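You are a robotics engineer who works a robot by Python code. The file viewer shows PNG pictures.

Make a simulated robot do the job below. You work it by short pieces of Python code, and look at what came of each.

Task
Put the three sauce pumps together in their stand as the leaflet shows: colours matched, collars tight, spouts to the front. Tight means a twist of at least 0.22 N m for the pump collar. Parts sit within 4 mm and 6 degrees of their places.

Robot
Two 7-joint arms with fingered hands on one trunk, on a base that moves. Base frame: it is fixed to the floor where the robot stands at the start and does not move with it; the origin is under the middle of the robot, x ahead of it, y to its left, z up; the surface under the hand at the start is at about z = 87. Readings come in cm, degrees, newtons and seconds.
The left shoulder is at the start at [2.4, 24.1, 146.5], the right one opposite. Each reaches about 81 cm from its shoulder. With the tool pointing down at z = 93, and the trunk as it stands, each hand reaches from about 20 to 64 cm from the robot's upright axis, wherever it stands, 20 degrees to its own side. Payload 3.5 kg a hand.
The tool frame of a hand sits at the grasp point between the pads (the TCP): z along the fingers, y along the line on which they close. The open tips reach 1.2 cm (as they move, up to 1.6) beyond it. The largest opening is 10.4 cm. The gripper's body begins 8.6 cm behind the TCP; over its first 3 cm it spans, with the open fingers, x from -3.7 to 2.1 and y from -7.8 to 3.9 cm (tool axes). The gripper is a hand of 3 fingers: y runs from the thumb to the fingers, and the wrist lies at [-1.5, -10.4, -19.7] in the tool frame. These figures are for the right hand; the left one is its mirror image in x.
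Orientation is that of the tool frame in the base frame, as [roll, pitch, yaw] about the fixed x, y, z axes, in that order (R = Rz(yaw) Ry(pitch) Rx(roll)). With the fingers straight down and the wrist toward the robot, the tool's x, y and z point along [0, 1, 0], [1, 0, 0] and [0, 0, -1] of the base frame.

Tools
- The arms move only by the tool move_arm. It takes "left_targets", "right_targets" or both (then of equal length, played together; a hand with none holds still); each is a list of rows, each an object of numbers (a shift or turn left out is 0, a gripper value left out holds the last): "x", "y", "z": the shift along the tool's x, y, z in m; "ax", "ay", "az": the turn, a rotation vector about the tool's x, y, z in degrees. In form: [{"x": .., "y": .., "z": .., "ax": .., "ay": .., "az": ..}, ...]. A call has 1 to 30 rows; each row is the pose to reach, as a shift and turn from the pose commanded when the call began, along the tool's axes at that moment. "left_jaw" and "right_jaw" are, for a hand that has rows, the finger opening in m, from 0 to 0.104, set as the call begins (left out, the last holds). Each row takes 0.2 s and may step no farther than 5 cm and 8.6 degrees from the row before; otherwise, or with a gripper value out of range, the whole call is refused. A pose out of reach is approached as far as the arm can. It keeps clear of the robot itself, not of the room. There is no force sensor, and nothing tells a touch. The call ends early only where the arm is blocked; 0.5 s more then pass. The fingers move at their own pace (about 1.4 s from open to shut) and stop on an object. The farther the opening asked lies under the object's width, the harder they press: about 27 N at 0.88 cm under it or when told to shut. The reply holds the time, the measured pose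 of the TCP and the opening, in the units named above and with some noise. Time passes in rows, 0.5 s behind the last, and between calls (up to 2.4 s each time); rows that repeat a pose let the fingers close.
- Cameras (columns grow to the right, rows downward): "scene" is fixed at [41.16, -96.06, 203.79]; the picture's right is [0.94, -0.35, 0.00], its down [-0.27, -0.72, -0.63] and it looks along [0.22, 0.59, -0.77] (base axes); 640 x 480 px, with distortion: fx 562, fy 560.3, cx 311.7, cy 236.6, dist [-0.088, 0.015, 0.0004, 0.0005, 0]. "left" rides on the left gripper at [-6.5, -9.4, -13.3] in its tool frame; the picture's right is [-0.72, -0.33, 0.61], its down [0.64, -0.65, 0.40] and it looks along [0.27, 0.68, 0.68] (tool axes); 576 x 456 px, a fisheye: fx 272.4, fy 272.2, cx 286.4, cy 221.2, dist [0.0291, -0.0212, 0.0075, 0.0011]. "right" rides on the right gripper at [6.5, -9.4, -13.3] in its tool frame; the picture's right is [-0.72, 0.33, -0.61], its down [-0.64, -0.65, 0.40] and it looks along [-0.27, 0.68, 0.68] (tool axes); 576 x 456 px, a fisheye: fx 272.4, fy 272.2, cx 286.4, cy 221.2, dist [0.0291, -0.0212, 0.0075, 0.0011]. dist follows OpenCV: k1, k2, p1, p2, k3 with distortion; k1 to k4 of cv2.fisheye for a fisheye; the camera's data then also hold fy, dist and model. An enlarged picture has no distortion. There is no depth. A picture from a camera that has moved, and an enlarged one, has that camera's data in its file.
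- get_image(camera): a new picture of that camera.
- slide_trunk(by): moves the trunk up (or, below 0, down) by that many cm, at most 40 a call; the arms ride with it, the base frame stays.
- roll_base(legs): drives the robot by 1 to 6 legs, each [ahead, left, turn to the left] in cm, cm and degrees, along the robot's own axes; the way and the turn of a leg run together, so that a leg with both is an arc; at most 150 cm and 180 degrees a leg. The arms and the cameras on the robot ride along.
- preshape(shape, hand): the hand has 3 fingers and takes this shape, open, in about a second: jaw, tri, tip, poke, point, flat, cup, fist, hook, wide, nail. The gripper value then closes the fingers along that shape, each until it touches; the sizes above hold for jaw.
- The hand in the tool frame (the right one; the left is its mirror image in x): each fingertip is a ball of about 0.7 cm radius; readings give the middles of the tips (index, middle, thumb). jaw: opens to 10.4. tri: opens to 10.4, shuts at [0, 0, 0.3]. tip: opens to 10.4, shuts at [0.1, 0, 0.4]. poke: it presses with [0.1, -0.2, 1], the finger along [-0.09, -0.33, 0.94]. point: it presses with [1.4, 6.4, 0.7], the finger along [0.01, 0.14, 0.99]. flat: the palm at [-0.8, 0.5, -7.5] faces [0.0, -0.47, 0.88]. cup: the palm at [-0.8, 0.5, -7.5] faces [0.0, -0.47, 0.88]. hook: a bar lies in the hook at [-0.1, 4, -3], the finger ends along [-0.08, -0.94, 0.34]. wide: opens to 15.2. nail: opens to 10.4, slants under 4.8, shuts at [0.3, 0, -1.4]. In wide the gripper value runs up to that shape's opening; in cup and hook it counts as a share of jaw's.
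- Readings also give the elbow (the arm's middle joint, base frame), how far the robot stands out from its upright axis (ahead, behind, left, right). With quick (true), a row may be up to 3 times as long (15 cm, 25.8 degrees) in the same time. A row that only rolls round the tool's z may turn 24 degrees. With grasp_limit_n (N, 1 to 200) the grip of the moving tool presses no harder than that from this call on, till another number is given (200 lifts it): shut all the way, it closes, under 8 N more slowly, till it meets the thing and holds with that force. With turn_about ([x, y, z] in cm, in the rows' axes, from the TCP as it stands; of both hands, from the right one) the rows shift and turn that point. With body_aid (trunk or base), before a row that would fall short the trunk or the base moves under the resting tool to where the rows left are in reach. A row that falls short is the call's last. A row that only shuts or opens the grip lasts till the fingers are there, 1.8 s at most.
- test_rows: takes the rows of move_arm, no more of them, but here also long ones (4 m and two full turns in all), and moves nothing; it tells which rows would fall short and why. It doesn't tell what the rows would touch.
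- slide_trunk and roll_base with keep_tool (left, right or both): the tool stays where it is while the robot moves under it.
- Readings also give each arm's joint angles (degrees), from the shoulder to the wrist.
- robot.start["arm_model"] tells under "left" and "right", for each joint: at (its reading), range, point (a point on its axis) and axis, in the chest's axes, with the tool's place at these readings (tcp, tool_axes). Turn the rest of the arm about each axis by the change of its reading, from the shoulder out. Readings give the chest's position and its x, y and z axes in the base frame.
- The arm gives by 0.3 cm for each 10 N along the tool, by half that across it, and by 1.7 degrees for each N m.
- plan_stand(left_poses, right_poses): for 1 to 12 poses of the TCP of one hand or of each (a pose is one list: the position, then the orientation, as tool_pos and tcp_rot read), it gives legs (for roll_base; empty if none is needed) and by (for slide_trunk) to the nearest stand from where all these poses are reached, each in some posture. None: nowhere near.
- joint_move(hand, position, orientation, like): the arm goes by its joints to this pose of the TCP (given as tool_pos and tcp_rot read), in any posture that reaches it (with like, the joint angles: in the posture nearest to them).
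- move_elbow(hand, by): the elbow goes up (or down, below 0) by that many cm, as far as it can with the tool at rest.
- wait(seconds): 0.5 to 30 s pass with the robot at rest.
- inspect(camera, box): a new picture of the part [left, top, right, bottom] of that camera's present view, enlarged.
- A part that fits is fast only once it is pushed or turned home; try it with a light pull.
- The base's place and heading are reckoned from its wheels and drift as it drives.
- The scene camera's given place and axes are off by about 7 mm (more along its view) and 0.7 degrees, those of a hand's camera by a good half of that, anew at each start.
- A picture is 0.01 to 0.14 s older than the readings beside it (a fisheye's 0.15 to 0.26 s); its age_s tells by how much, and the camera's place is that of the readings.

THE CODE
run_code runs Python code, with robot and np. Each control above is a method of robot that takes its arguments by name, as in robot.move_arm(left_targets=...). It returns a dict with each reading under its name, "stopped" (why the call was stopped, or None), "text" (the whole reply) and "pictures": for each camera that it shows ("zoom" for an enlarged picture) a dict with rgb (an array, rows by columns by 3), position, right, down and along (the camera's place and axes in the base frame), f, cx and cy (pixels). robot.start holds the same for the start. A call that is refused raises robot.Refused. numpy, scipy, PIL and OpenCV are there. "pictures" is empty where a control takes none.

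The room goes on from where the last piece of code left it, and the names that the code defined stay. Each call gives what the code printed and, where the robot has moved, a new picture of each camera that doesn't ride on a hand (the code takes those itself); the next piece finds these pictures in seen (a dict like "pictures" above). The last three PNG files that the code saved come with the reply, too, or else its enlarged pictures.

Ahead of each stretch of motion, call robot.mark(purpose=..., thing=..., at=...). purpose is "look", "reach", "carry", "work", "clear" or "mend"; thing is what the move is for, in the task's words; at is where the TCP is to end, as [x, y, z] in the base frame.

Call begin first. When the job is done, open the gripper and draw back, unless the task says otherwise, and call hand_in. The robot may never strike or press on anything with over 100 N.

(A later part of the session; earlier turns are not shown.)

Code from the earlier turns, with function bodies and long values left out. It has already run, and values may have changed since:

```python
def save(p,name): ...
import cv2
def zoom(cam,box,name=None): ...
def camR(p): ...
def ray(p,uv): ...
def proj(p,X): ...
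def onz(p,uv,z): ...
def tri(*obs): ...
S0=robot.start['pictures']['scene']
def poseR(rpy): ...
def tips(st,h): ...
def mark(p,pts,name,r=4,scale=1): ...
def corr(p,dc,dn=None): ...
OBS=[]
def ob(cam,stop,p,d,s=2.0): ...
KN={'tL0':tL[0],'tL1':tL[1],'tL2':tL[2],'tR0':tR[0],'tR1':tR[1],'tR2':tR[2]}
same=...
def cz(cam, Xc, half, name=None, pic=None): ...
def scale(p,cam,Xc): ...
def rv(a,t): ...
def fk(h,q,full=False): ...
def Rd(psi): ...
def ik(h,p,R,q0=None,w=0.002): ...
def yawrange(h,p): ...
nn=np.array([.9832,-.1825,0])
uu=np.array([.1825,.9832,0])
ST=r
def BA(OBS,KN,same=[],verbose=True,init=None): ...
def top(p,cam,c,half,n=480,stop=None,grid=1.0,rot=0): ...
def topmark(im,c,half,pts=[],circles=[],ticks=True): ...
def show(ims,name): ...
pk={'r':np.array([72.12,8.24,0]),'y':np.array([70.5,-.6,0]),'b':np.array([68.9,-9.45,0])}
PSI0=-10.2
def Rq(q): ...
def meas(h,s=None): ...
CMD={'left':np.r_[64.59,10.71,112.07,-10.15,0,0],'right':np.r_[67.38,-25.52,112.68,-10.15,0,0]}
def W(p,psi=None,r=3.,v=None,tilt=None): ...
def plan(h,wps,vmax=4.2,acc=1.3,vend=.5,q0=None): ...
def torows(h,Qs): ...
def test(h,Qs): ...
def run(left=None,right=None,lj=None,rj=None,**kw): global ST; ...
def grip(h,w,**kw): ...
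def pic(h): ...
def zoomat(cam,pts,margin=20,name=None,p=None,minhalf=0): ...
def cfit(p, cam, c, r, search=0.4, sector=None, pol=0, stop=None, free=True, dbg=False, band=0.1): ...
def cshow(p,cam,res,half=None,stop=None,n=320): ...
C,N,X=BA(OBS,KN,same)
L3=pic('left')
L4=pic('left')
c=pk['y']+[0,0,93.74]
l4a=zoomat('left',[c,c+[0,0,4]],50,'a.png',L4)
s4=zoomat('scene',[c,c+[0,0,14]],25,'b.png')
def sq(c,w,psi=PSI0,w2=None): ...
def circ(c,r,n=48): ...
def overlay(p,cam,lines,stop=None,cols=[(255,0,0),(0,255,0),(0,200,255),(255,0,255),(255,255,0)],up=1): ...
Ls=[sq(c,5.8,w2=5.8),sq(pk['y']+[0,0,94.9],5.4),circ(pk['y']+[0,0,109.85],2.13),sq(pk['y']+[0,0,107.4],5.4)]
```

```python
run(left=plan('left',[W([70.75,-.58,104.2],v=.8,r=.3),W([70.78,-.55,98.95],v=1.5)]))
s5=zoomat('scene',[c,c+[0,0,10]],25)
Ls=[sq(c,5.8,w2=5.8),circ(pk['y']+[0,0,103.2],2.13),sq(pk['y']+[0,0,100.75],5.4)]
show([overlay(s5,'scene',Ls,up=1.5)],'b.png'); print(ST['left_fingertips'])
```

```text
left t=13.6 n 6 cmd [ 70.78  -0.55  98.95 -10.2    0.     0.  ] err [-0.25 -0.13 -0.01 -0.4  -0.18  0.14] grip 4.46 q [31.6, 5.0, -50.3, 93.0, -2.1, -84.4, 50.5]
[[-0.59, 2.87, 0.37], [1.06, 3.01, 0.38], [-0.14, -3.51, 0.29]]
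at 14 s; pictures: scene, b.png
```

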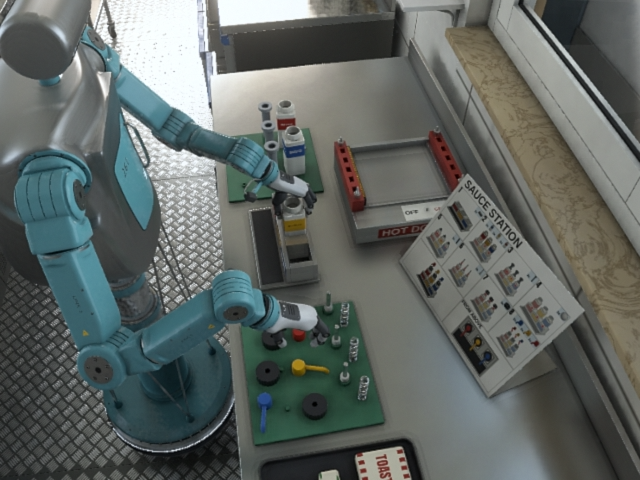

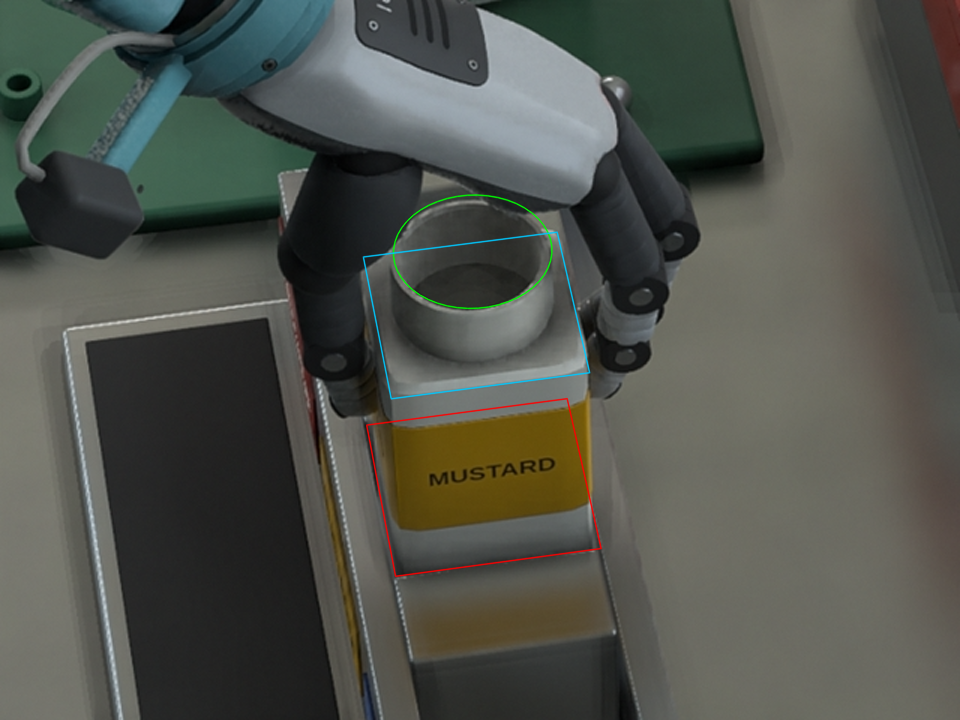

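```python
L5=pic('left'); save(L5,'left.png')
ims=[];F={}
for k,r_ in [('Bb',2.13),('Br',2.13),('t1',2.1)]:
    z=zoomat('left',[X[k]],30,None,L5)
    ims.append(z['rgb'])
show(ims,'a.png')
sB=zoomat('scene',[X['Bb'],X['Br'],X['t1'],X['t3']],20)
ims=[]
for k,r_ in [('Bb',2.13),('Br',2.13),('t1',2.1),('t2',2.1),('t3',2.1)]:
    f=cfit(sB,'scene',X[k],r_,search=.3,free=False); F[k]=f; print(k,f,X[k]); ims.append(cshow(sB,'scene',f,2.8,n=240))
show(ims,'b.png')
```

```text
Bb (array([ 79.92,  26.94, 102.83]), 2.13, 0.0622950740719479, array([399.27, 271.27])) [ 80.    26.75 102.83]
Br (array([ 81.91,  39.8 , 102.83]), 2.13, 0.021892892321515367, array([355.41, 116.85])) [ 81.9   39.74 102.83]
t1 (array([ 72.46,  23.34, 102.16]), 2.1, 0.0357895772645922, array([278.28, 360.39])) [ 72.45  23.18 102.16]
t2 (array([ 74.31,  32.63, 102.16]), 2.1, 0.012121576791090344, array([257.65, 239.78])) [ 74.28  32.39 102.16]
t3 (array([ 76.21,  41.97, 102.16]), 2.1, 0.018562587373986382, array([239.25, 127.31])) [ 76.16  41.74 102.16]
at 14 s; pictures: left.png, a.png, b.png
```

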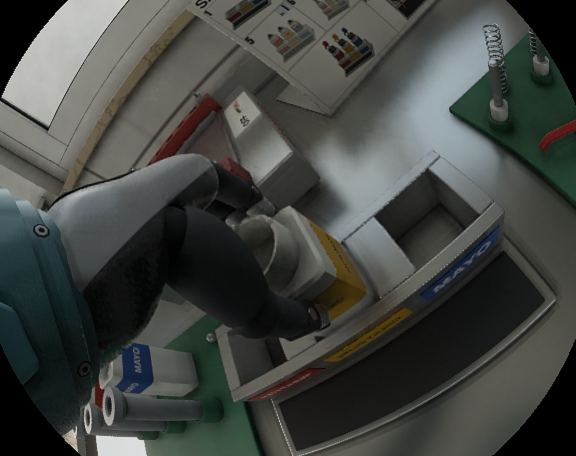

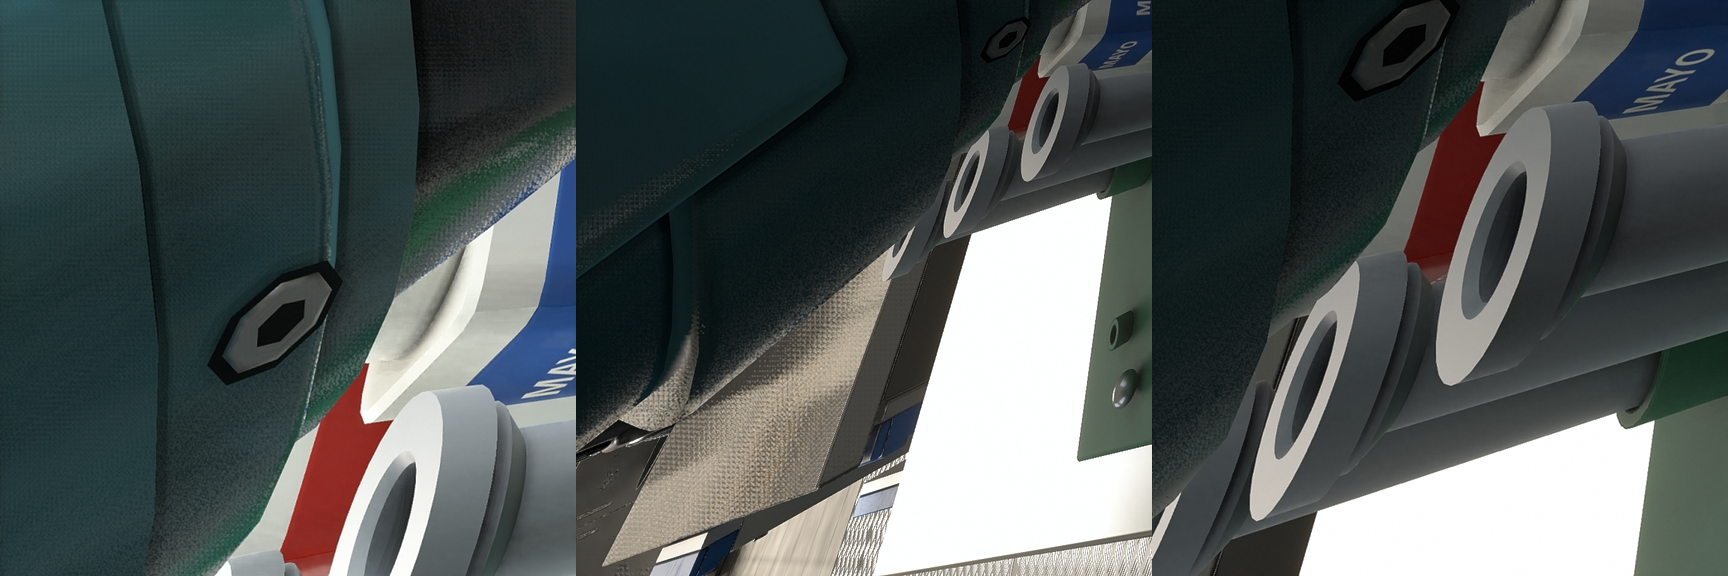

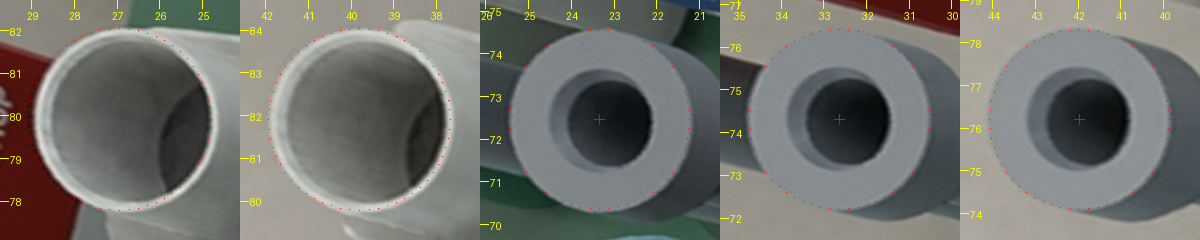

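```python
OBS[:]=[o for o in OBS if not(o[0]=='scene' and o[3] in('t1','t2','t3','Br'))]
ob('scene','S0',sB,{k:F[k][3] for k in('t1','t2','t3','Br')},1)
robot.mark(purpose='clear',thing='mustard bottle',at=[70.8,-.5,106.5])
grip('left',8.0)
robot.mark(purpose='reach',thing='mayo bottle',at=[80,26.8,98.7])
run(left=plan('left',[W([70.78,-.55,108],r=3.5),W([80.05,26.85,108.5],-5.5,r=2.5),W([80.05,26.85,105.5])]))
L6=pic('left'); save(L6,'left.png')
l6a=zoomat('left',[X['Bb']],50,None,L6); f=cfit(l6a,'left',X['Bb'],2.13,sector=(-80,120),search=.35); print(f); F['Bb6']=f
ims=[cshow(l6a,'left',f,3)]
l6b=zoomat('left',[X['t1']],50,None,L6); f=cfit(l6b,'left',X['t1'],2.1,search=.35); print(f); F['t16']=f; ims.append(cshow(l6b,'left',f,3))
show(ims,'a.png')
```

```text
left t=15.1 n 1 cmd [ 70.78  -0.55  98.95 -10.2    0.     0.  ] err [-0.13 -0.19 -0.07 -0.4  -0.2   0.04] grip 8.19 q [31.5, 5.0, -50.4, 93.0, -2.2, -84.2, 50.6]
left t=17.9 n 12 cmd [ 80.05  26.85 105.5   -5.5    0.     0.  ] err [-0.12 -0.13  0.07 -0.2   0.1  -0.01] grip 8.1 q [29.4, 39.4, -25.4, 103.1, 28.2, -78.1, 32.8]
(array([ 79.71,  26.59, 102.83]), np.float64(2.1353968014477194), 0.0060520730839708214, array([294.04, 277.43]))
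(array([ 72.32,  23.12, 102.16]), np.float64(2.1157117827432916), 0.00471950442404756, array([240.85, 242.33]))
at 18 s; pictures: scene, left.png, a.png
```

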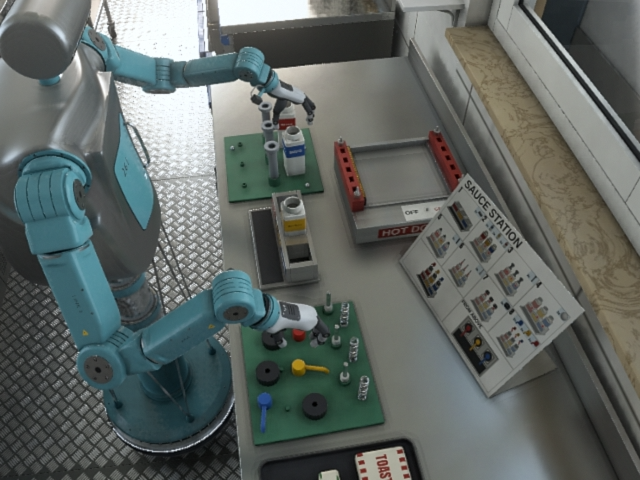

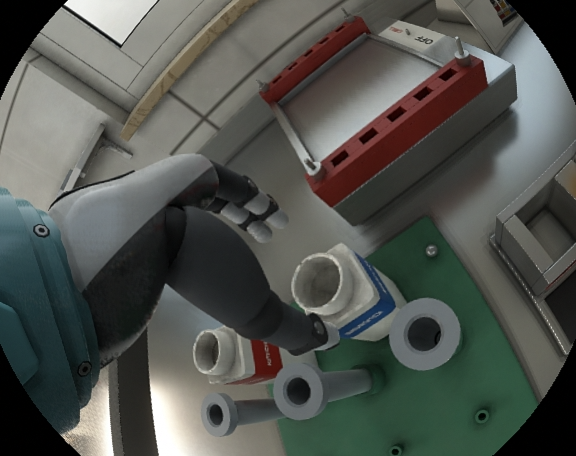

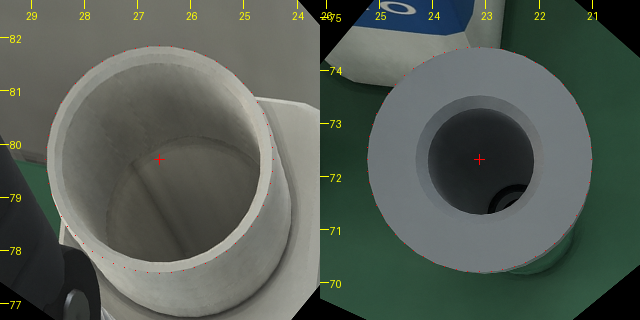

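```python
ob('left','L6',l6a,dict(Bb=F['Bb6'][3]),2); ob('left','L6',l6b,dict(t1=F['t16'][3]),2)
ims=[]
for k,r_,sec in [('t2',2.1,None),('t3',2.1,None),('Br',2.13,(-40,170))]:
    z=zoomat('left',[X[k]],36,None,L6); f=cfit(z,'left',X[k],r_,search=.4,sector=sec); print(k,f); ims.append(cshow(z,'left',f,3)); ob('left','L6',z,{k:f[3]},2)
show(ims,'a.png')
l6c=zoomat('left',[X['b1']],36,'b.png',L6); print(proj(corr(l6c,C['left']),X['b1']))
```

```text
t2 (array([ 74.2 ,  32.38, 102.16]), np.float64(2.1136296607202585), 0.0044176620847764525, array([285.13, 265.13]))
t3 (array([ 76.08,  41.64, 102.16]), np.float64(2.114566224658717), 0.00753262579799352, array([320.38, 244.73]))
Br (array([ 81.69,  39.42, 102.83]), np.float64(2.124381404897202), 0.005300239390332306, array([333.62, 254.42]))
[260.84 269.66]
at 18 s; pictures: a.png, b.png
```

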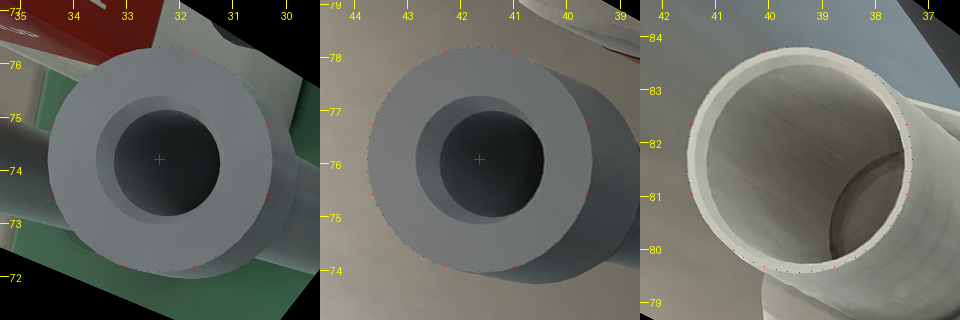

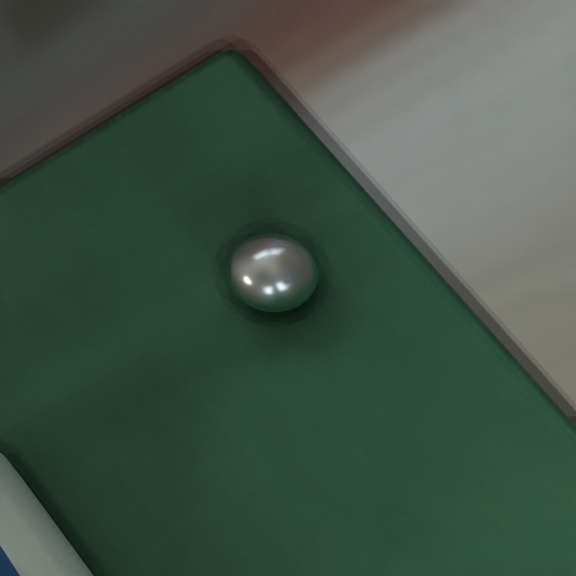

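```python
ob('left','L6',l6c,dict(b1=(274,274)),2)
C,N,X=BA(OBS,KN,same); print(N)
for k in ['By','Bb','Br','t1','t2','t3','b1','b3','k1','k2','m1','m2']: print(k,X[k])
q=corr(l6c,C['left']); d1=ray(q,(274,235))[1]; d2=ray(q,(274,312))[1]; print('ball dia',np.linalg.norm(d1-d2)*np.linalg.norm(X['b1']-q['position']))
```

```text
cost 29.42300807169646 356
{'scene': array([-0.14, -0.91,  0.94,  1.41, -0.5 , -0.08]), 'left': array([ 0.01,  0.37,  0.06,  0.17,  0.15, -0.09]), 'right': array([ 0.27,  0.09, -0.67,  0.18, -0.01, -0.13])} [ 0.24 -0.    0.14]
  big left L1 bk [-0.33 -6.29]
{'L0': array([-0.01,  0.03, -0.06,  0.05,  0.09,  0.05]), 'L1': array([-0.02, -0.03, -0.03, -0.07,  0.04, -0.09]), 'L2': array([-0.02,  0.  ,  0.05, -0.05, -0.03, -0.01]), 'L6': array([ 0.04,  0.02,  0.03,  0.02, -0.07,  0.04]), 'R0': array([-0.  , -0.01,  0.03, -0.01, -0.01, -0.01]), 'R1': array([-0.  ,  0.  , -0.01,  0.01,  0.  ,  0.03])}
By [ 64.85  30.34 102.83]
Bb [ 79.85  26.63 102.82]
Br [ 81.83  39.57 102.83]
t1 [ 72.4   23.14 102.2 ]
t2 [ 74.28  32.42 102.19]
t3 [ 76.15  41.71 102.19]
b1 [80.98 17.98 88.52]
b3 [64.58 42.18 88.52]
k1 [68.7   5.82 93.75]
k2 [74.29  4.78 93.74]
m1 [66.63 -6.14 93.74]
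m2 [72.18 -7.18 93.73]
ball dia 1.3540900844116253
at 18 s; pictures: none, as the robot has not moved
```

```python
CMD['left']+=np.array([-.13,-.13,0,-.2,0,0])
run(left=plan('left',[W([79.9,26.63,98.7],-5.5)]))
grip('left',0); print(ST['left_fingertips'])
robot.mark(purpose='carry',thing='mayo bottle',at=[69,-9.45,99])
run(left=plan('left',[W([79.9,26.63,109],r=6),W([74,8,116.3],PSI0,r=4),W([69.1,-9.5,116.3],r=3),W([69.1,-9.5,105.7])]))
def bottlecheck(k,zb=94.8):
    c=pk[k]+[0,0,93.74]; Lp=pic('left')
    la=zoomat('left',[c,c+[0,0,4]],50,None,Lp); s=zoomat('scene',[c,c+[0,0,14]],25)
    Ls=[sq(c,5.8),sq(pk[k]+[0,0,zb],5.4),circ(pk[k]+[0,0,zb+15.1],2.13),sq(pk[k]+[0,0,zb+12.6],5.4)]
    show([overlay(la,'left',Ls,up=1.3)],'a.png'); show([overlay(s,'scene',Ls,up=1.5)],'b.png'); print(ST['left_fingertips'])
bottlecheck('b')
```

```text
left t=19.1 n 4 cmd [79.9  26.63 98.7  -5.5   0.    0.  ] err [ 0.08  0.   -0.02 -0.2   0.1  -0.01] grip 8.1 q [25.0, 37.4, -28.4, 95.5, 23.9, -67.1, 33.1]
left t=20.8 n 1 cmd [79.9  26.63 98.7  -5.5   0.    0.  ] err [ 0.09  0.    0.03 -0.2   0.1  -0.01] grip 5.15 q [25.0, 37.5, -28.4, 95.6, 23.9, -67.1, 33.1]
[[-0.61, 2.99, 0.44], [1.05, 3.02, 0.42], [-0.03, -3.75, 0.28]]
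left t=24.7 n 17 cmd [ 69.1  -9.5 105.7 -10.2   0.    0. ] err [ 0.24 -0.04  0.09  0.1  -0.02 -0.1 ] grip 4.43 q [62.3, -0.4, -79.1, 84.0, 23.0, -89.2, 77.9]
[[-0.61, 2.99, 0.44], [1.05, 3.02, 0.42], [0.04, -3.45, 0.3]]
at 25 s; pictures: scene, a.png, b.png
```

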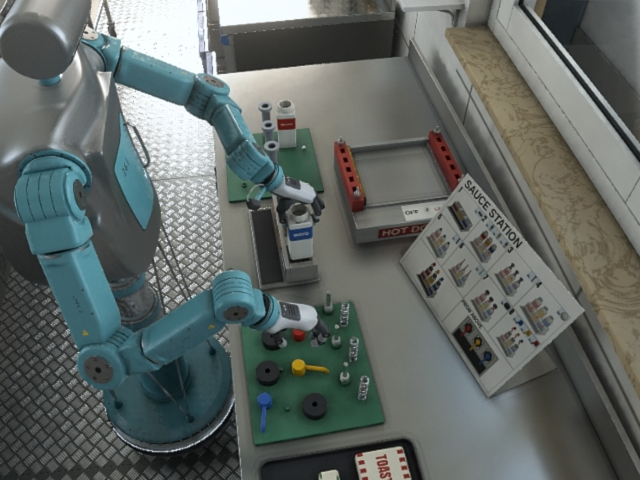

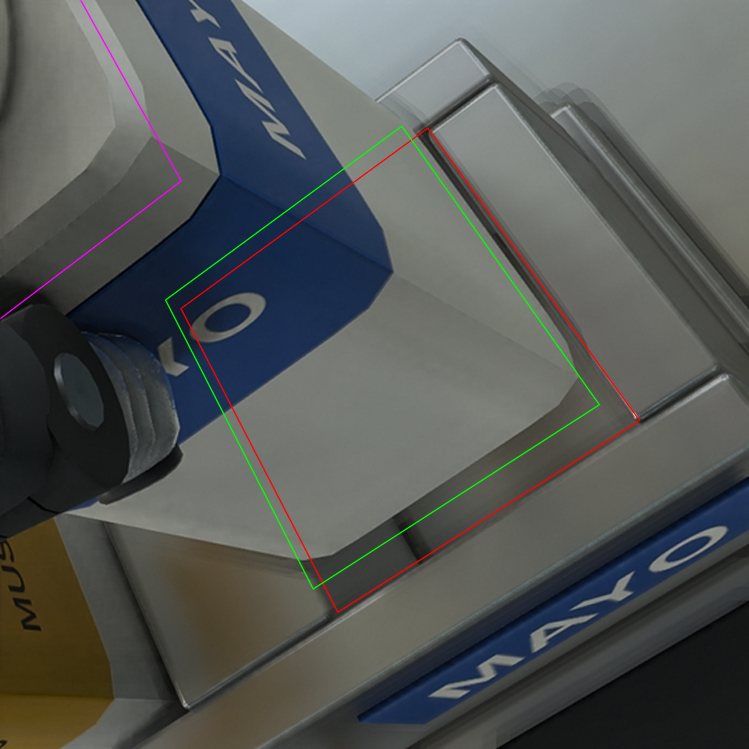

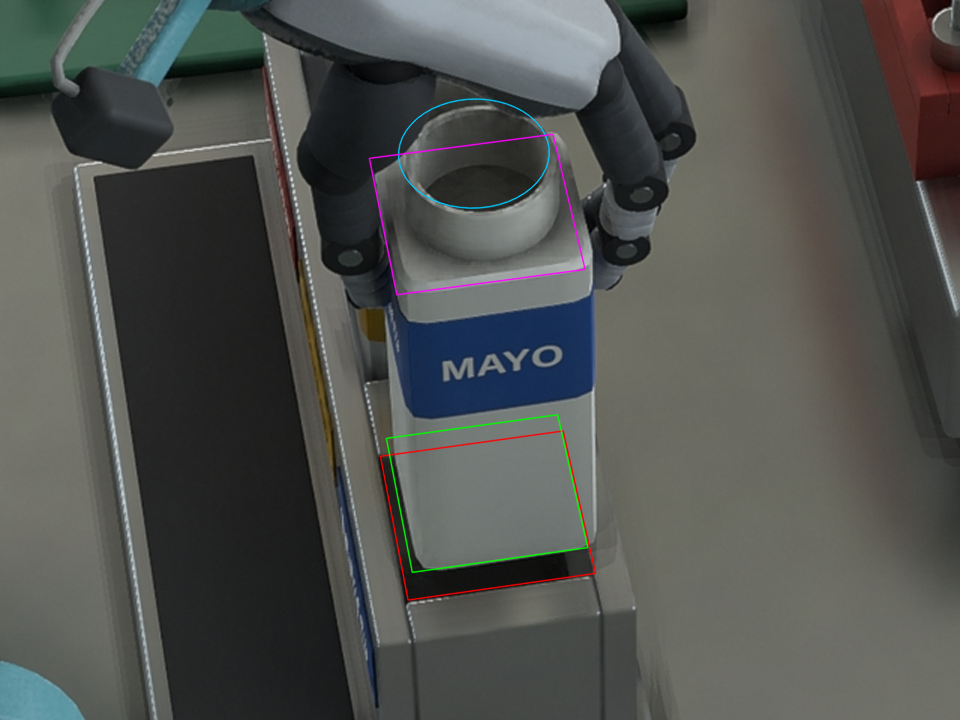

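```python
p=CMD['left'][:3]-.35*nn+.02*uu
run(left=plan('left',[W([p[0],p[1],105.4],v=.5,r=.2),W([p[0],p[1],104.2],v=.8,r=.3),W([p[0],p[1],98.9],v=1.5)]))
c=pk['b']+[0,0,93.74]; s5=zoomat('scene',[c,c+[0,0,10]],25)
show([overlay(s5,'scene',[sq(c,5.8),circ(pk['b']+[0,0,103.1],2.13)],up=1.2)],'b.png')
pl=plan('left',[W([p[0],p[1],108],r=3.5),W([78,25,109.5],40,r=8),W([81.85,39.6,108.5],76.5,r=2.5),W([81.85,39.6,105.5])]); test('left',pl)
```

```text
left t=26.5 n 7 cmd [ 68.76  -9.42  98.9  -10.2    0.     0.  ] err [ 0.24 -0.06  0.09  0.1   0.    0.  ] grip 4.43 q [56.2, -1.3, -82.5, 76.8, 17.4, -80.8, 79.4]
18 every row is in reach
left fingertips at the last pose, as now bent (base frame): [[83.2, 42.4, 105.1], [81.5, 42.8, 105.1], [81.1, 36.2, 105.2]]
at 27 s; pictures: scene, b.png
```

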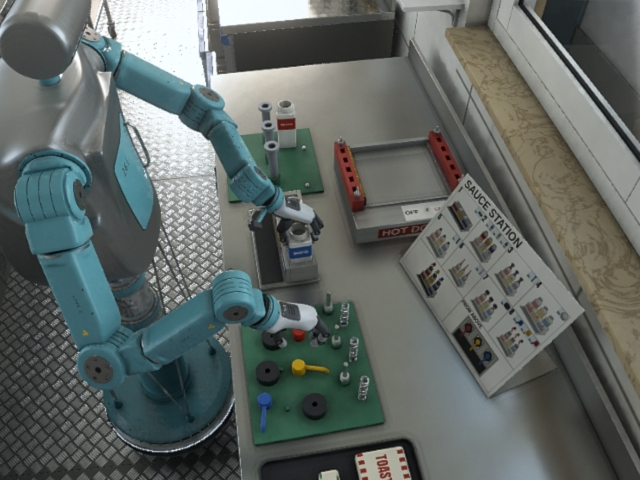

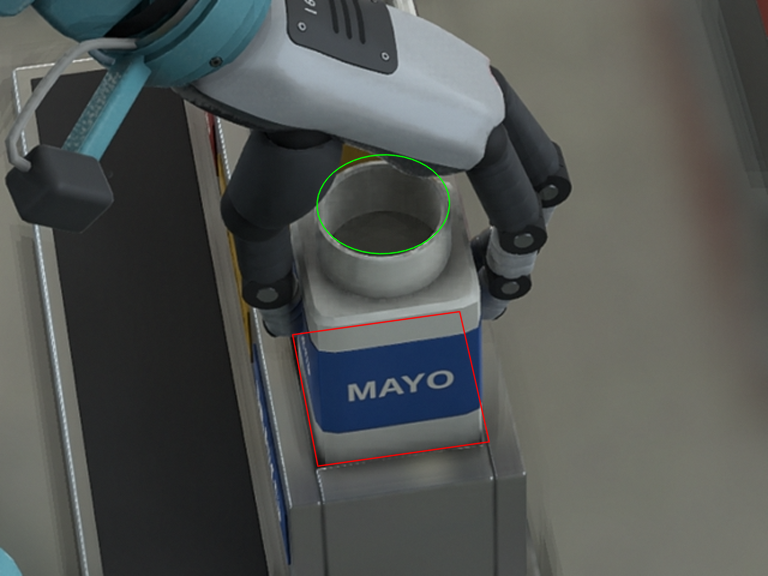

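```python
robot.mark(purpose='clear',thing='mayo bottle',at=[p[0],p[1],107])
grip('left',8.0)
robot.mark(purpose='reach',thing='ketchup bottle',at=[81.85,39.6,98.7])
run(left=pl)
L7=pic('left'); save(L7,'left.png')
l7a=zoomat('left',[X['Br']],50,None,L7); f=cfit(l7a,'left',X['Br'],2.13,sector=(0,200),search=.35); print(f); F['Br7']=f
ims=[cshow(l7a,'left',f,3)]
show(ims,'a.png')
s7=zoomat('scene',[[84,31,88.4]],25,'b.png')
```

```text
left t=28.1 n 1 cmd [ 68.76  -9.42  98.9  -10.2    0.     0.  ] err [ 0.23 -0.04  0.07  0.1  -0.02 -0.1 ] grip 8.14 q [56.2, -1.2, -82.5, 76.8, 17.3, -80.8, 79.4]
left t=32.2 n 18 cmd [ 81.85  39.6  105.5   76.5    0.     0.  ] err [0.06 0.1  0.   0.2  0.12 0.07] grip 8.03 q [55.6, 43.2, -54.9, 78.4, 28.1, -106.1, 107.3]
(array([ 81.92,  39.59, 102.83]), np.float64(2.161832595035954), 0.004541060800304475, array([279.27, 262.43]))
at 32 s; pictures: scene, left.png, a.png, b.png
```

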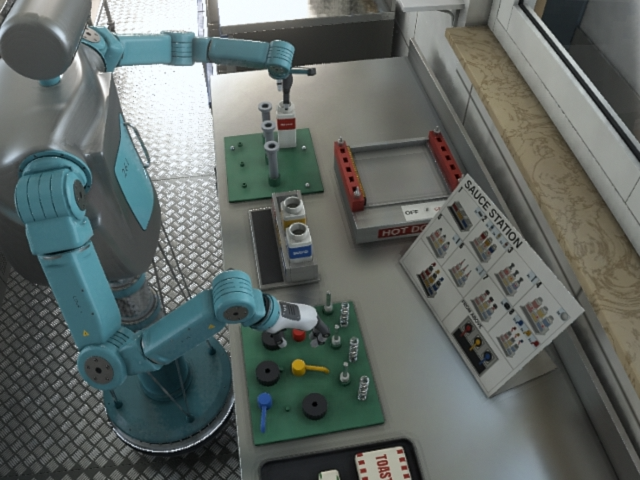

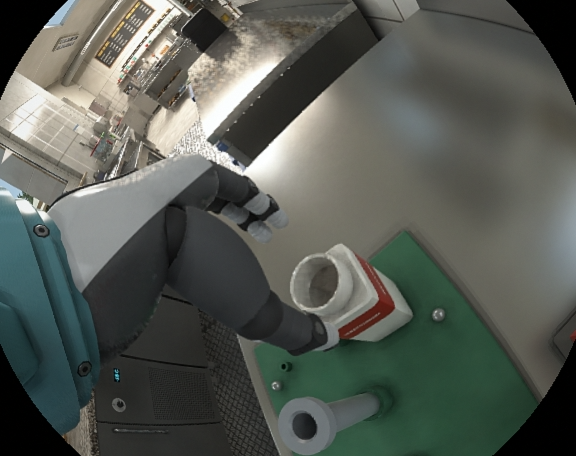

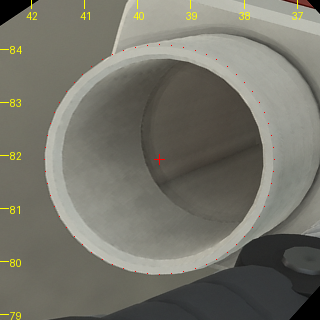

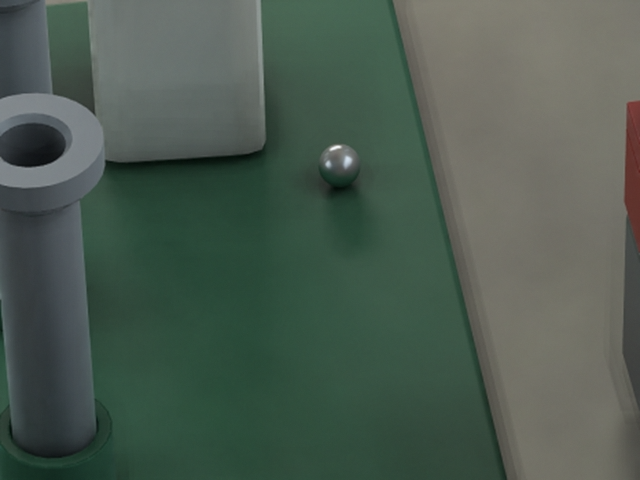

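```python
ob('left','L7',l7a,dict(Br=F['Br7'][3]),2)
z=zoomat('left',[X['t2']],36,None,L7); f=cfit(z,'left',X['t2'],2.1,search=.4); print(f); ob('left','L7',z,{'t2':f[3]},2)
b2=onz(corr(s7,C['scene']),(340,165),88.45); print(b2)
l7b=zoomat('left',[b2],36,None,L7); l7c=zoomat('left',[X['b3']],36,None,L7); s7b=zoomat('scene',[X['b3']],20)
show([l7b['rgb'],l7c['rgb'],s7b['rgb']],'c.png'); print(proj(corr(l7b,C['left']),b2),proj(corr(l7c,C['left']),X['b3']),proj(corr(s7b,C['scene']),X['b3']))
run(left=plan('left',[W([81.86,39.52,98.7],76.4)]))
grip('left',0); print(ST['left_fingertips'])
robot.mark(purpose='carry',thing='ketchup bottle',at=[72.2,8.2,99])
pl=plan('left',[W([81.86,39.52,107],r=4),W([82.0,21,107.5],25,r=6),W([72.25,8.2,107],PSI0,r=1),W([72.25,8.2,105.7])]); test('left',pl); print(pl[:,:4])
```

```text
(array([ 74.3 ,  32.45, 102.19]), np.float64(2.134027769392435), 0.004484007173494842, array([280.11, 275.95]))
[85.76 34.27 88.45]
[248.88 254.58] [293.13 254.47] [325.49 243.92]
left t=33.5 n 4 cmd [81.86 39.52 98.7  76.4   0.    0.  ] err [ 0.12 -0.07  0.12  0.3   0.24  0.15] grip 8.03 q [50.8, 39.0, -56.1, 69.8, 24.5, -97.1, 109.2]
left t=35.6 n 1 cmd [81.86 39.52 98.7  76.4   0.    0.  ] err [ 0.1  -0.06  0.08  0.3   0.22  0.05] grip 4.51 q [50.7, 39.0, -56.1, 69.8, 24.4, -97.1, 109.3]
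[[-0.57, 2.98, 0.41], [1.03, 2.97, 0.39], [-0.03, -3.52, 0.25]]
15 every row is in reach
left fingertips at the last pose, as now bent (base frame): [[75.3, 7.1, 105.3], [75.7, 8.7, 105.3], [69.0, 8.8, 105.4]]
[[ 81.86  39.52 100.02  76.4 ]
 [ 81.86  39.52 102.6   76.4 ]
 [ 81.87  38.43 106.12  73.36]
 [ 81.89  35.56 107.11  65.4 ]
 [ 81.91  32.69 107.18  57.45]
 [ 81.93  29.82 107.26  49.49]
 [ 81.95  26.95 107.34  41.53]
 [ 81.75  24.08 107.4   33.57]
 [ 81.05  21.21 107.41  25.61]
 [ 79.75  18.32 107.38  17.65]
 [ 77.76  15.43 107.28   9.69]
 [ 75.55  12.54 107.17   1.73]
 [ 73.62   9.99 107.07  -5.27]
 [ 72.35   8.33 106.78  -9.83]
 [ 72.25   8.2  105.7  -10.2 ]]
at 36 s; pictures: scene, c.png
```

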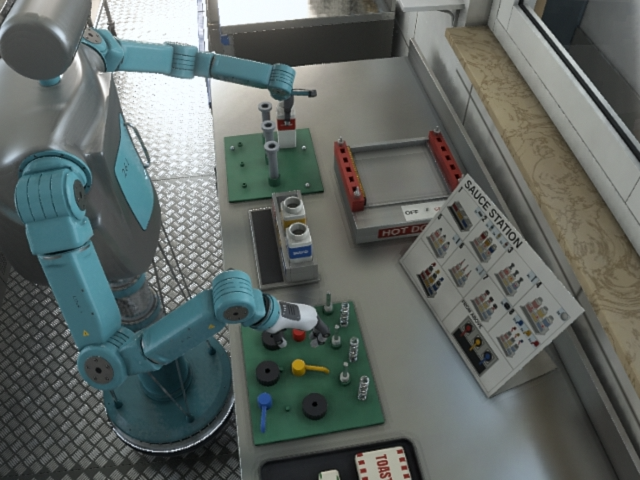

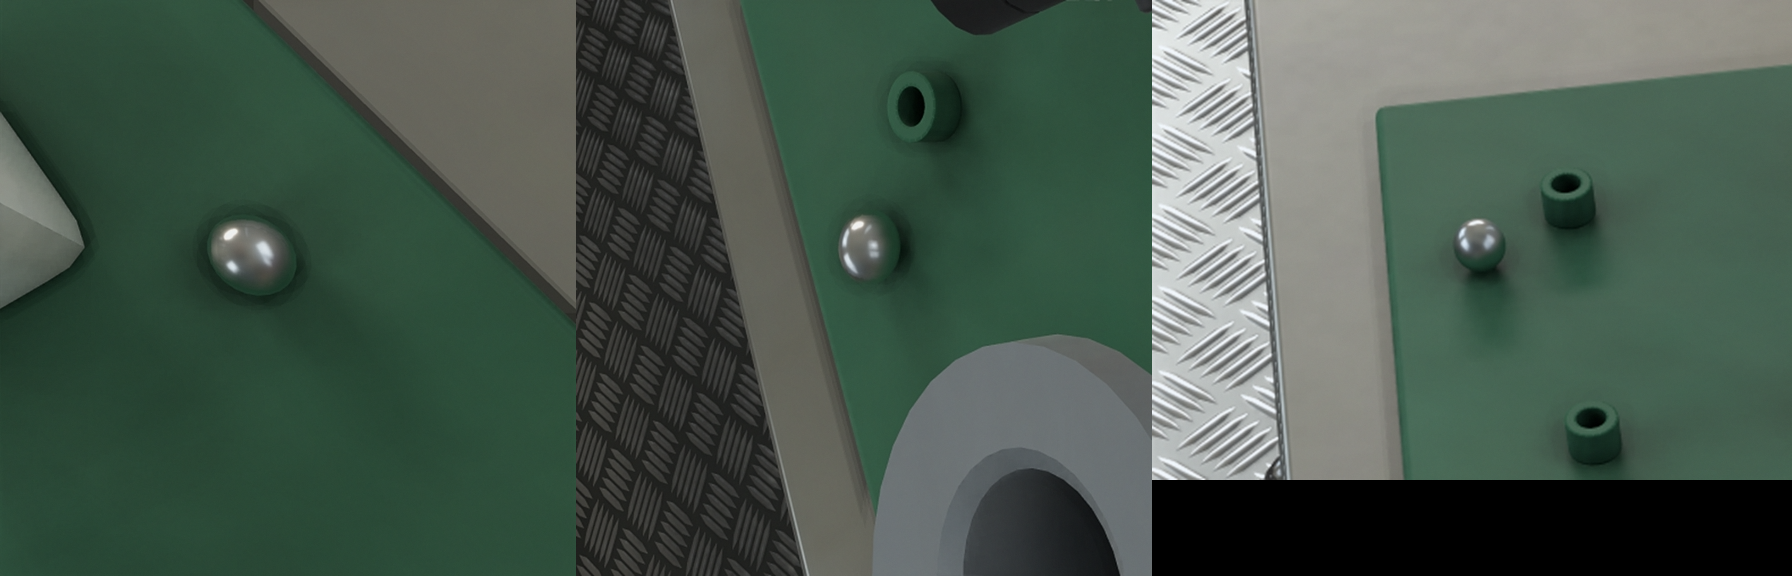

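```python
ob('left','L7',l7b,dict(b2=(252,257)),2); ob('left','L7',l7c,dict(b3=(293,247)),2); ob('scene','S0',s7,dict(b2=(340,166)),1.5); ob('scene','S0',s7b,dict(b3=(328,245)),1.5)
same[-1]=(['b1','b2','b3'],.03)
Sc=corr(S0,C['scene']); L6c=corr(L6,C['left'])
print('bolt far',tri((Sc,(340,137)),(L6c,(305,158)))); print('red corner',tri((Sc,(334,143)),(L6c,(304,183))))
print('bolt near',tri((Sc,(357,187)),(L6c,(456,38))))
```

```text
bolt far (array([ 92.08,  20.82, 101.48]), array([0.11, 0.11]))
red corner (array([91.31, 22.53, 99.01]), array([0.82, 0.82]))
bolt near (array([ 88.3 ,  -0.08, 101.77]), array([0.03, 0.03]))
at 36 s; pictures: none, as the robot has not moved
```

```python
run(left=pl); bottlecheck('r')
```

```text
left t=39.0 n 15 cmd [ 72.25   8.2  105.7  -10.2    0.     0.  ] err [ 0.32 -0.02  0.14  0.2  -0.13 -0.18] grip 4.41 q [56.5, 31.7, -71.8, 110.0, 26.4, -85.4, 70.6]
[[-0.57, 2.98, 0.41], [1.06, 3.05, 0.32], [-0.22, -3.56, 0.25]]
at 39 s; pictures: scene, a.png, b.png
```

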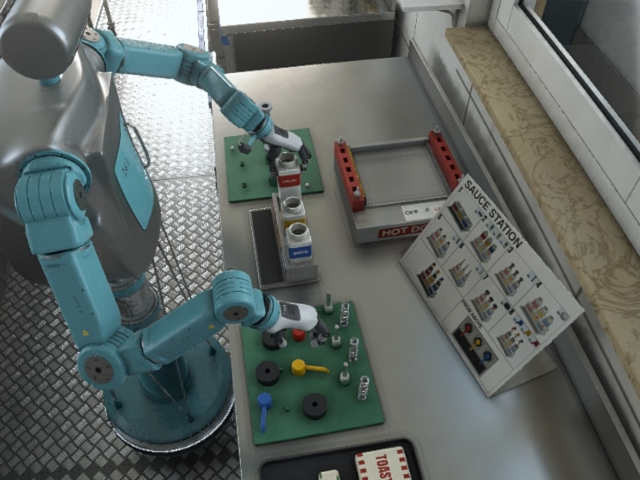

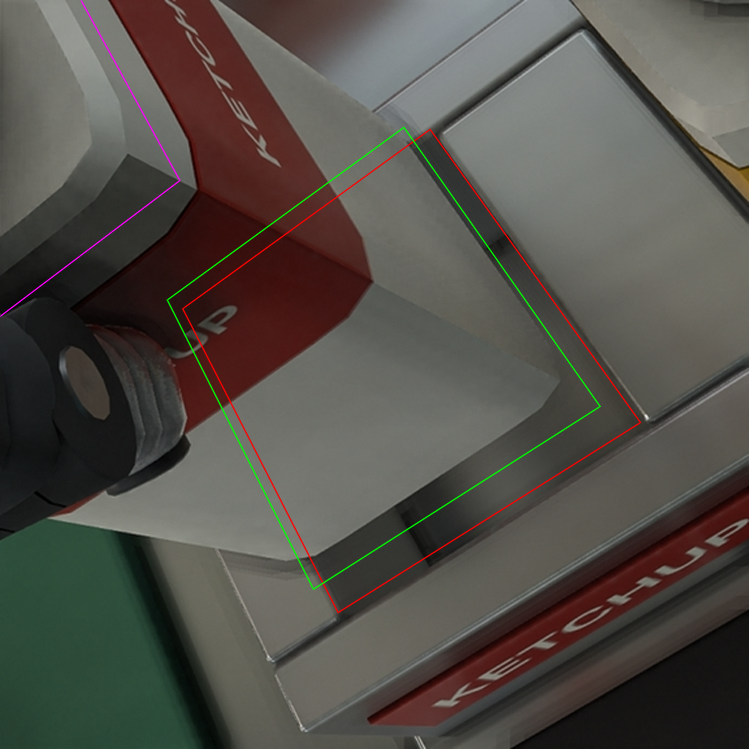

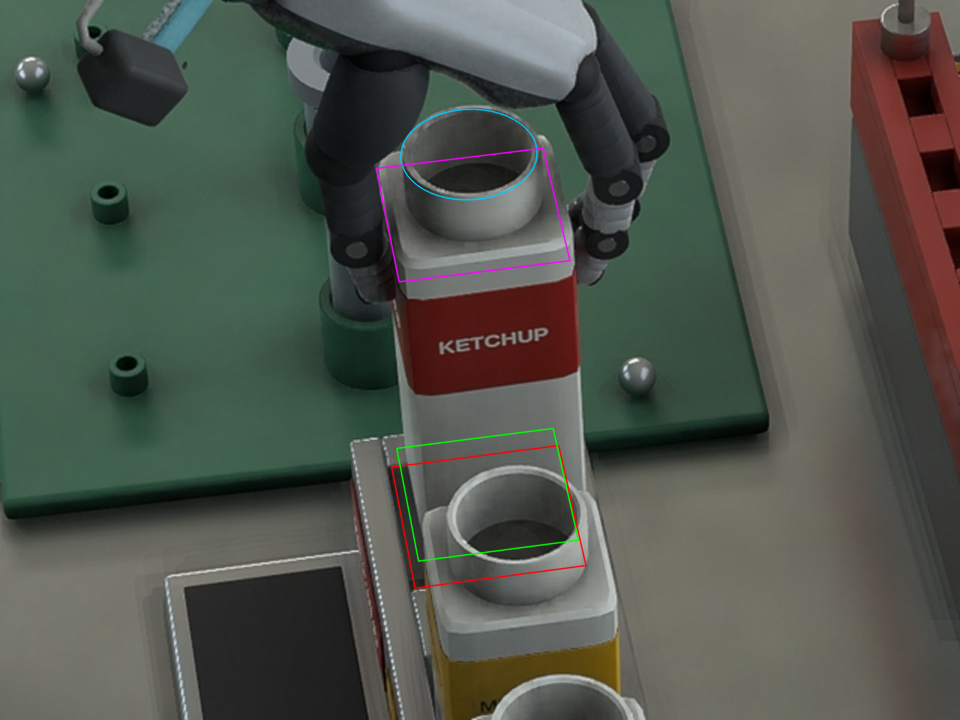

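```python
p=CMD['left'][:3]-.38*nn-.3*uu
run(left=plan('left',[W([p[0],p[1],105.3],v=.5,r=.2),W([p[0],p[1],104.1],v=.8,r=.3),W([p[0]+.08,p[1]+.05,98.85],v=1.5)]))
c=pk['r']+[0,0,93.74]; s5=zoomat('scene',[c,c+[0,0,10]],25)
show([overlay(s5,'scene',[sq(c,5.8),circ(pk['r']+[0,0,103.1],2.13)],up=1.2)],'b.png')
C,N,X=BA(OBS,KN,same); print(N)
for k in ['By','Bb','Br','t1','t2','t3','b1','b2','b3','k1','k2','m1','m2']: print(k,X[k])
ims=[]
s8=zoomat('scene',[pk['y']+[0,0,103],pk['b']+[0,0,103]],22)
for k in 'yb':
    f=cfit(s8,'scene',pk[k]+[0,0,103.1],2.13,free=False,search=.3); print(k,f); ims.append(cshow(s8,'scene',f,3))
show(ims,'a.png')
```

```text
left t=40.7 n 7 cmd [ 71.9    8.02  98.85 -10.2    0.     0.  ] err [ 0.15 -0.06  0.04  0.3  -0.13 -0.18] grip 4.36 q [50.7, 30.3, -76.0, 103.0, 19.0, -77.0, 72.9]
cost 30.5186449834143 375
{'scene': array([ 0.01, -0.92,  0.93,  1.4 , -0.56,  0.  ]), 'left': array([-0.02,  0.38,  0.09,  0.16,  0.21, -0.08]), 'right': array([ 0.26,  0.08, -0.68,  0.14, -0.03, -0.13])} [0.26 0.05 0.12]
  big right R0 tR2 [  7.35 -29.44]
  big left L1 bk [-0.24 -6.25]
{'L0': array([-0.01,  0.02, -0.06,  0.05,  0.09,  0.05]), 'L1': array([-0.02, -0.03, -0.03, -0.06,  0.03, -0.1 ]), 'L2': array([-0.02,  0.01,  0.06, -0.04, -0.04, -0.03]), 'L6': array([ 0.04,  0.01,  0.03,  0.02, -0.07,  0.01]), 'L7': array([-0.01, -0.  , -0.01, -0.02, -0.03,  0.06]), 'R0': array([-0.  , -0.01,  0.03, -0.02, -0.01, -0.01]), 'R1': array([-0.  ,  0.01, -0.02,  0.02,  0.  ,  0.03])}
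By [ 64.88  30.37 102.8 ]
Bb [ 79.87  26.65 102.79]
Br [ 81.87  39.6  102.79]
t1 [ 72.41  23.16 102.19]
t2 [ 74.29  32.43 102.2 ]
t3 [ 76.17  41.72 102.19]
b1 [80.98 17.99 88.47]
b2 [85.73 34.18 88.47]
b3 [64.64 42.24 88.47]
k1 [68.7   5.85 93.72]
k2 [74.29  4.8  93.72]
m1 [66.62 -6.12 93.71]
m2 [72.17 -7.16 93.7 ]
y (array([ 70.37,  -0.77, 103.1 ]), 2.13, 0.015353021619283203, array([298.7 , 153.77]))
b (array([ 68.75,  -9.64, 103.1 ]), 2.13, 0.014906450222153866, array([337.17, 335.29]))
at 41 s; pictures: scene, b.png, a.png
```

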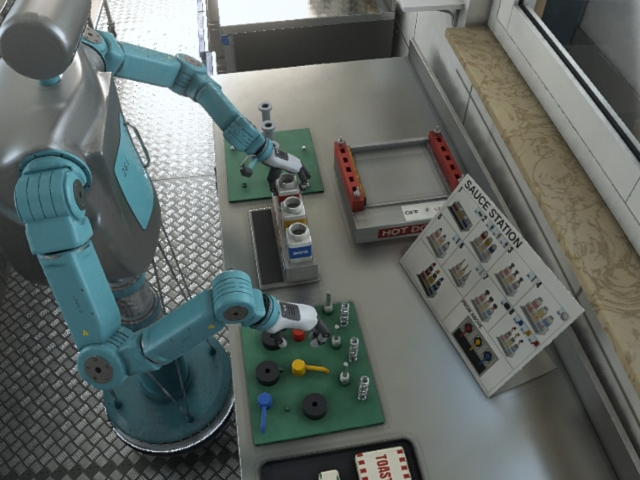

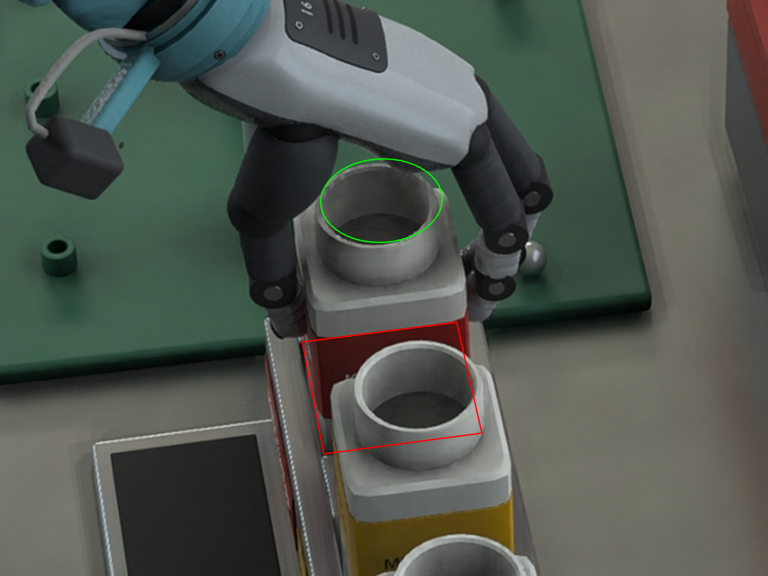

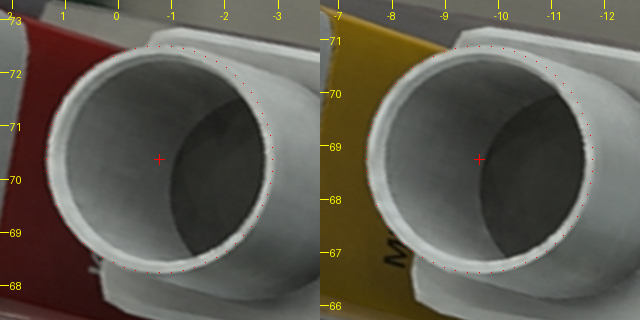

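```python
CMD['left']+=np.array([.1,0,0.04,.1,0,0])
robot.mark(purpose='clear',thing='ketchup bottle',at=[72,8,106])
grip('left',7.2)
def off(h,c,psi,ox=0,oy=0): return np.array(c,float)-Rd(psi)@[ox,oy,0]
g=off('left',[*X['t1'][:2],102.05],PSI0,.12,-.1)
robot.mark(purpose='reach',thing='pump tube',at=g.tolist())
p=CMD['left'][:3]
run(left=plan('left',[W([p[0],p[1],107],r=2.5),W([g[0],g[1],107],r=2.5),W(g)]))
s=zoomat('scene',[X['t1']],28,'a.png'); L8=pic('left'); l=zoomat('left',[X['t1']],70,'b.png',L8)
```

```text
left t=41.9 n 1 cmd [ 72.     8.02  98.89 -10.1    0.     0.  ] err [ 0.03 -0.06 -0.01  0.2  -0.13 -0.18] grip 7.25 q [50.6, 30.3, -76.0, 103.1, 18.9, -76.9, 73.0]
left t=44.0 n 9 cmd [ 72.49  23.03 102.05 -10.1    0.     0.  ] err [-0.01  0.   -0.02  0.    0.1  -0.02] grip 7.31 q [47.2, 57.8, -68.9, 116.8, 28.7, -65.8, 65.1]
at 44 s; pictures: scene, a.png, b.png
```

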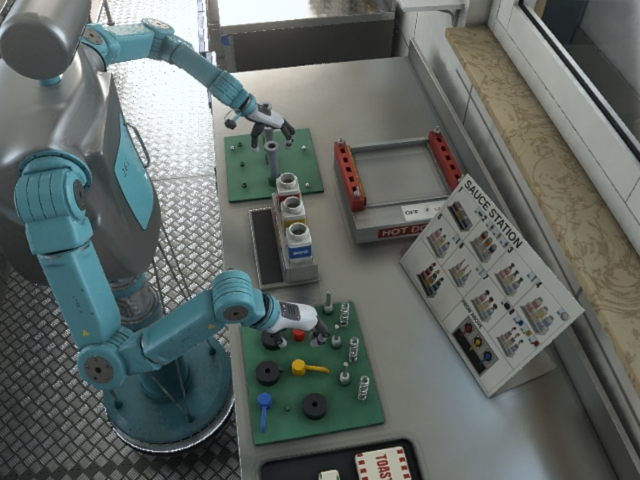

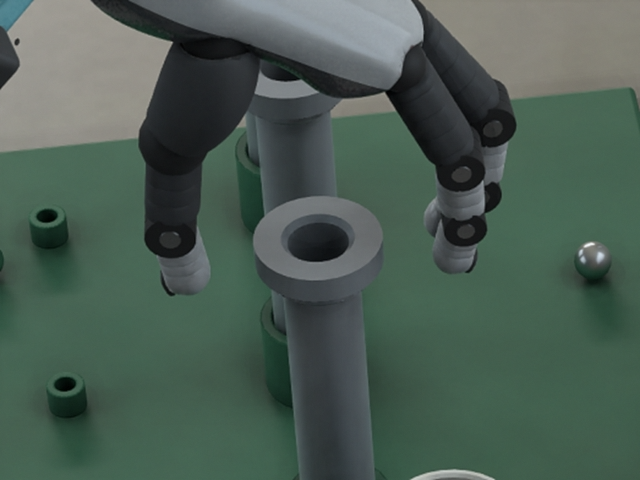

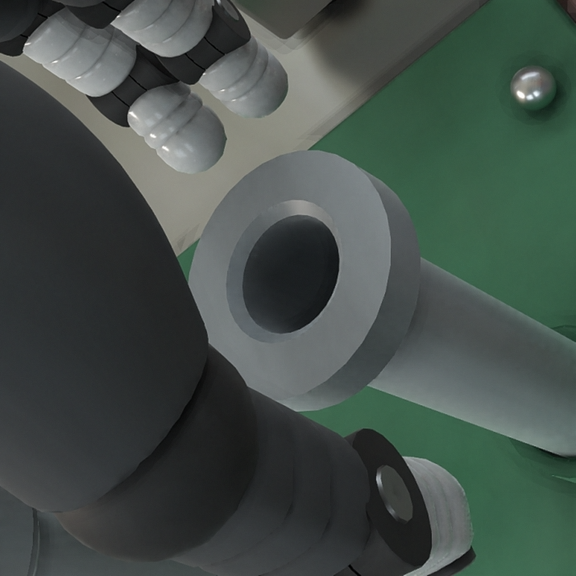

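```python
ZM=102.95
s8=zoomat('scene',[pk['r']+[0,0,103],pk['b']+[0,0,103]],16); M={}
for k in 'ryb':
    f=cfit(s8,'scene',pk[k]+[0,0,ZM],2.13,free=False,search=.3); print(k,f); M[k]=f[0]
grip('left',0); print(ST['left_fingertips'])
t=off('left',M['r'],PSI0,.12,-.2)
robot.mark(purpose='carry',thing='pump tube',at=[t[0],t[1],103.8])
pl=plan('left',[W([g[0],g[1],106],v=2,r=0),W([g[0],g[1],119.5],r=5),W([t[0],t[1],119.5],r=1),W([t[0],t[1],118.3])]); test('left',pl)
run(left=pl)
def tubecheck(k,zb=103.9):
    c=M[k]; Lp=pic('left')
    la=zoomat('left',[c,c+[0,0,5]],35,None,Lp); s=zoomat('scene',[c,c+[0,0,15]],15)
    b=np.r_[c[:2],zb]
    Ls=[circ(c,2.13),circ(b,1.4),circ(b+[0,0,14.5],2.1)]
    show([overlay(la,'left',Ls,up=1.3)],'a.png'); show([overlay(s,'scene',Ls,up=1.5)],'b.png'); print(ST['left_fingertips'])
tubecheck('r')
```

```text
r (array([ 71.96,   8.38, 102.95]), 2.13, 0.06470905560348572, array([283.75,  92.93]))
y (array([ 70.4 ,  -0.62, 102.95]), 2.13, 0.022407459649704142, array([316.24, 236.53]))
b (array([ 68.78,  -9.51, 102.95]), 2.13, 0.017618749316908655, array([349.11, 391.37]))
left t=46.3 n 1 cmd [ 72.49  23.03 102.05 -10.1    0.     0.  ] err [-0.01 -0.02 -0.03  0.1   0.21  0.06] grip 2.89 q [47.2, 57.8, -68.9, 116.8, 28.7, -65.9, 65.1]
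[[-0.69, 2.21, 0.45], [1.15, 2.15, 0.44], [-0.04, -2.67, 0.28]]
11 every row is in reach
left fingertips at the last pose, as now bent (base frame): [[74.2, 7.1, 117.9], [74.4, 8.9, 117.9], [69.5, 8.7, 118.0]]
left t=48.9 n 11 cmd [ 72.13   8.22 118.3  -10.1    0.     0.  ] err [0.02 0.04 0.09 0.1  0.21 0.06] grip 2.81 q [71.9, 31.5, -66.7, 115.8, 43.0, -98.5, 70.6]
[[-0.69, 2.21, 0.45], [1.17, 1.92, 0.39], [-0.04, -2.67, 0.28]]
at 49 s; pictures: scene, a.png, b.png
```

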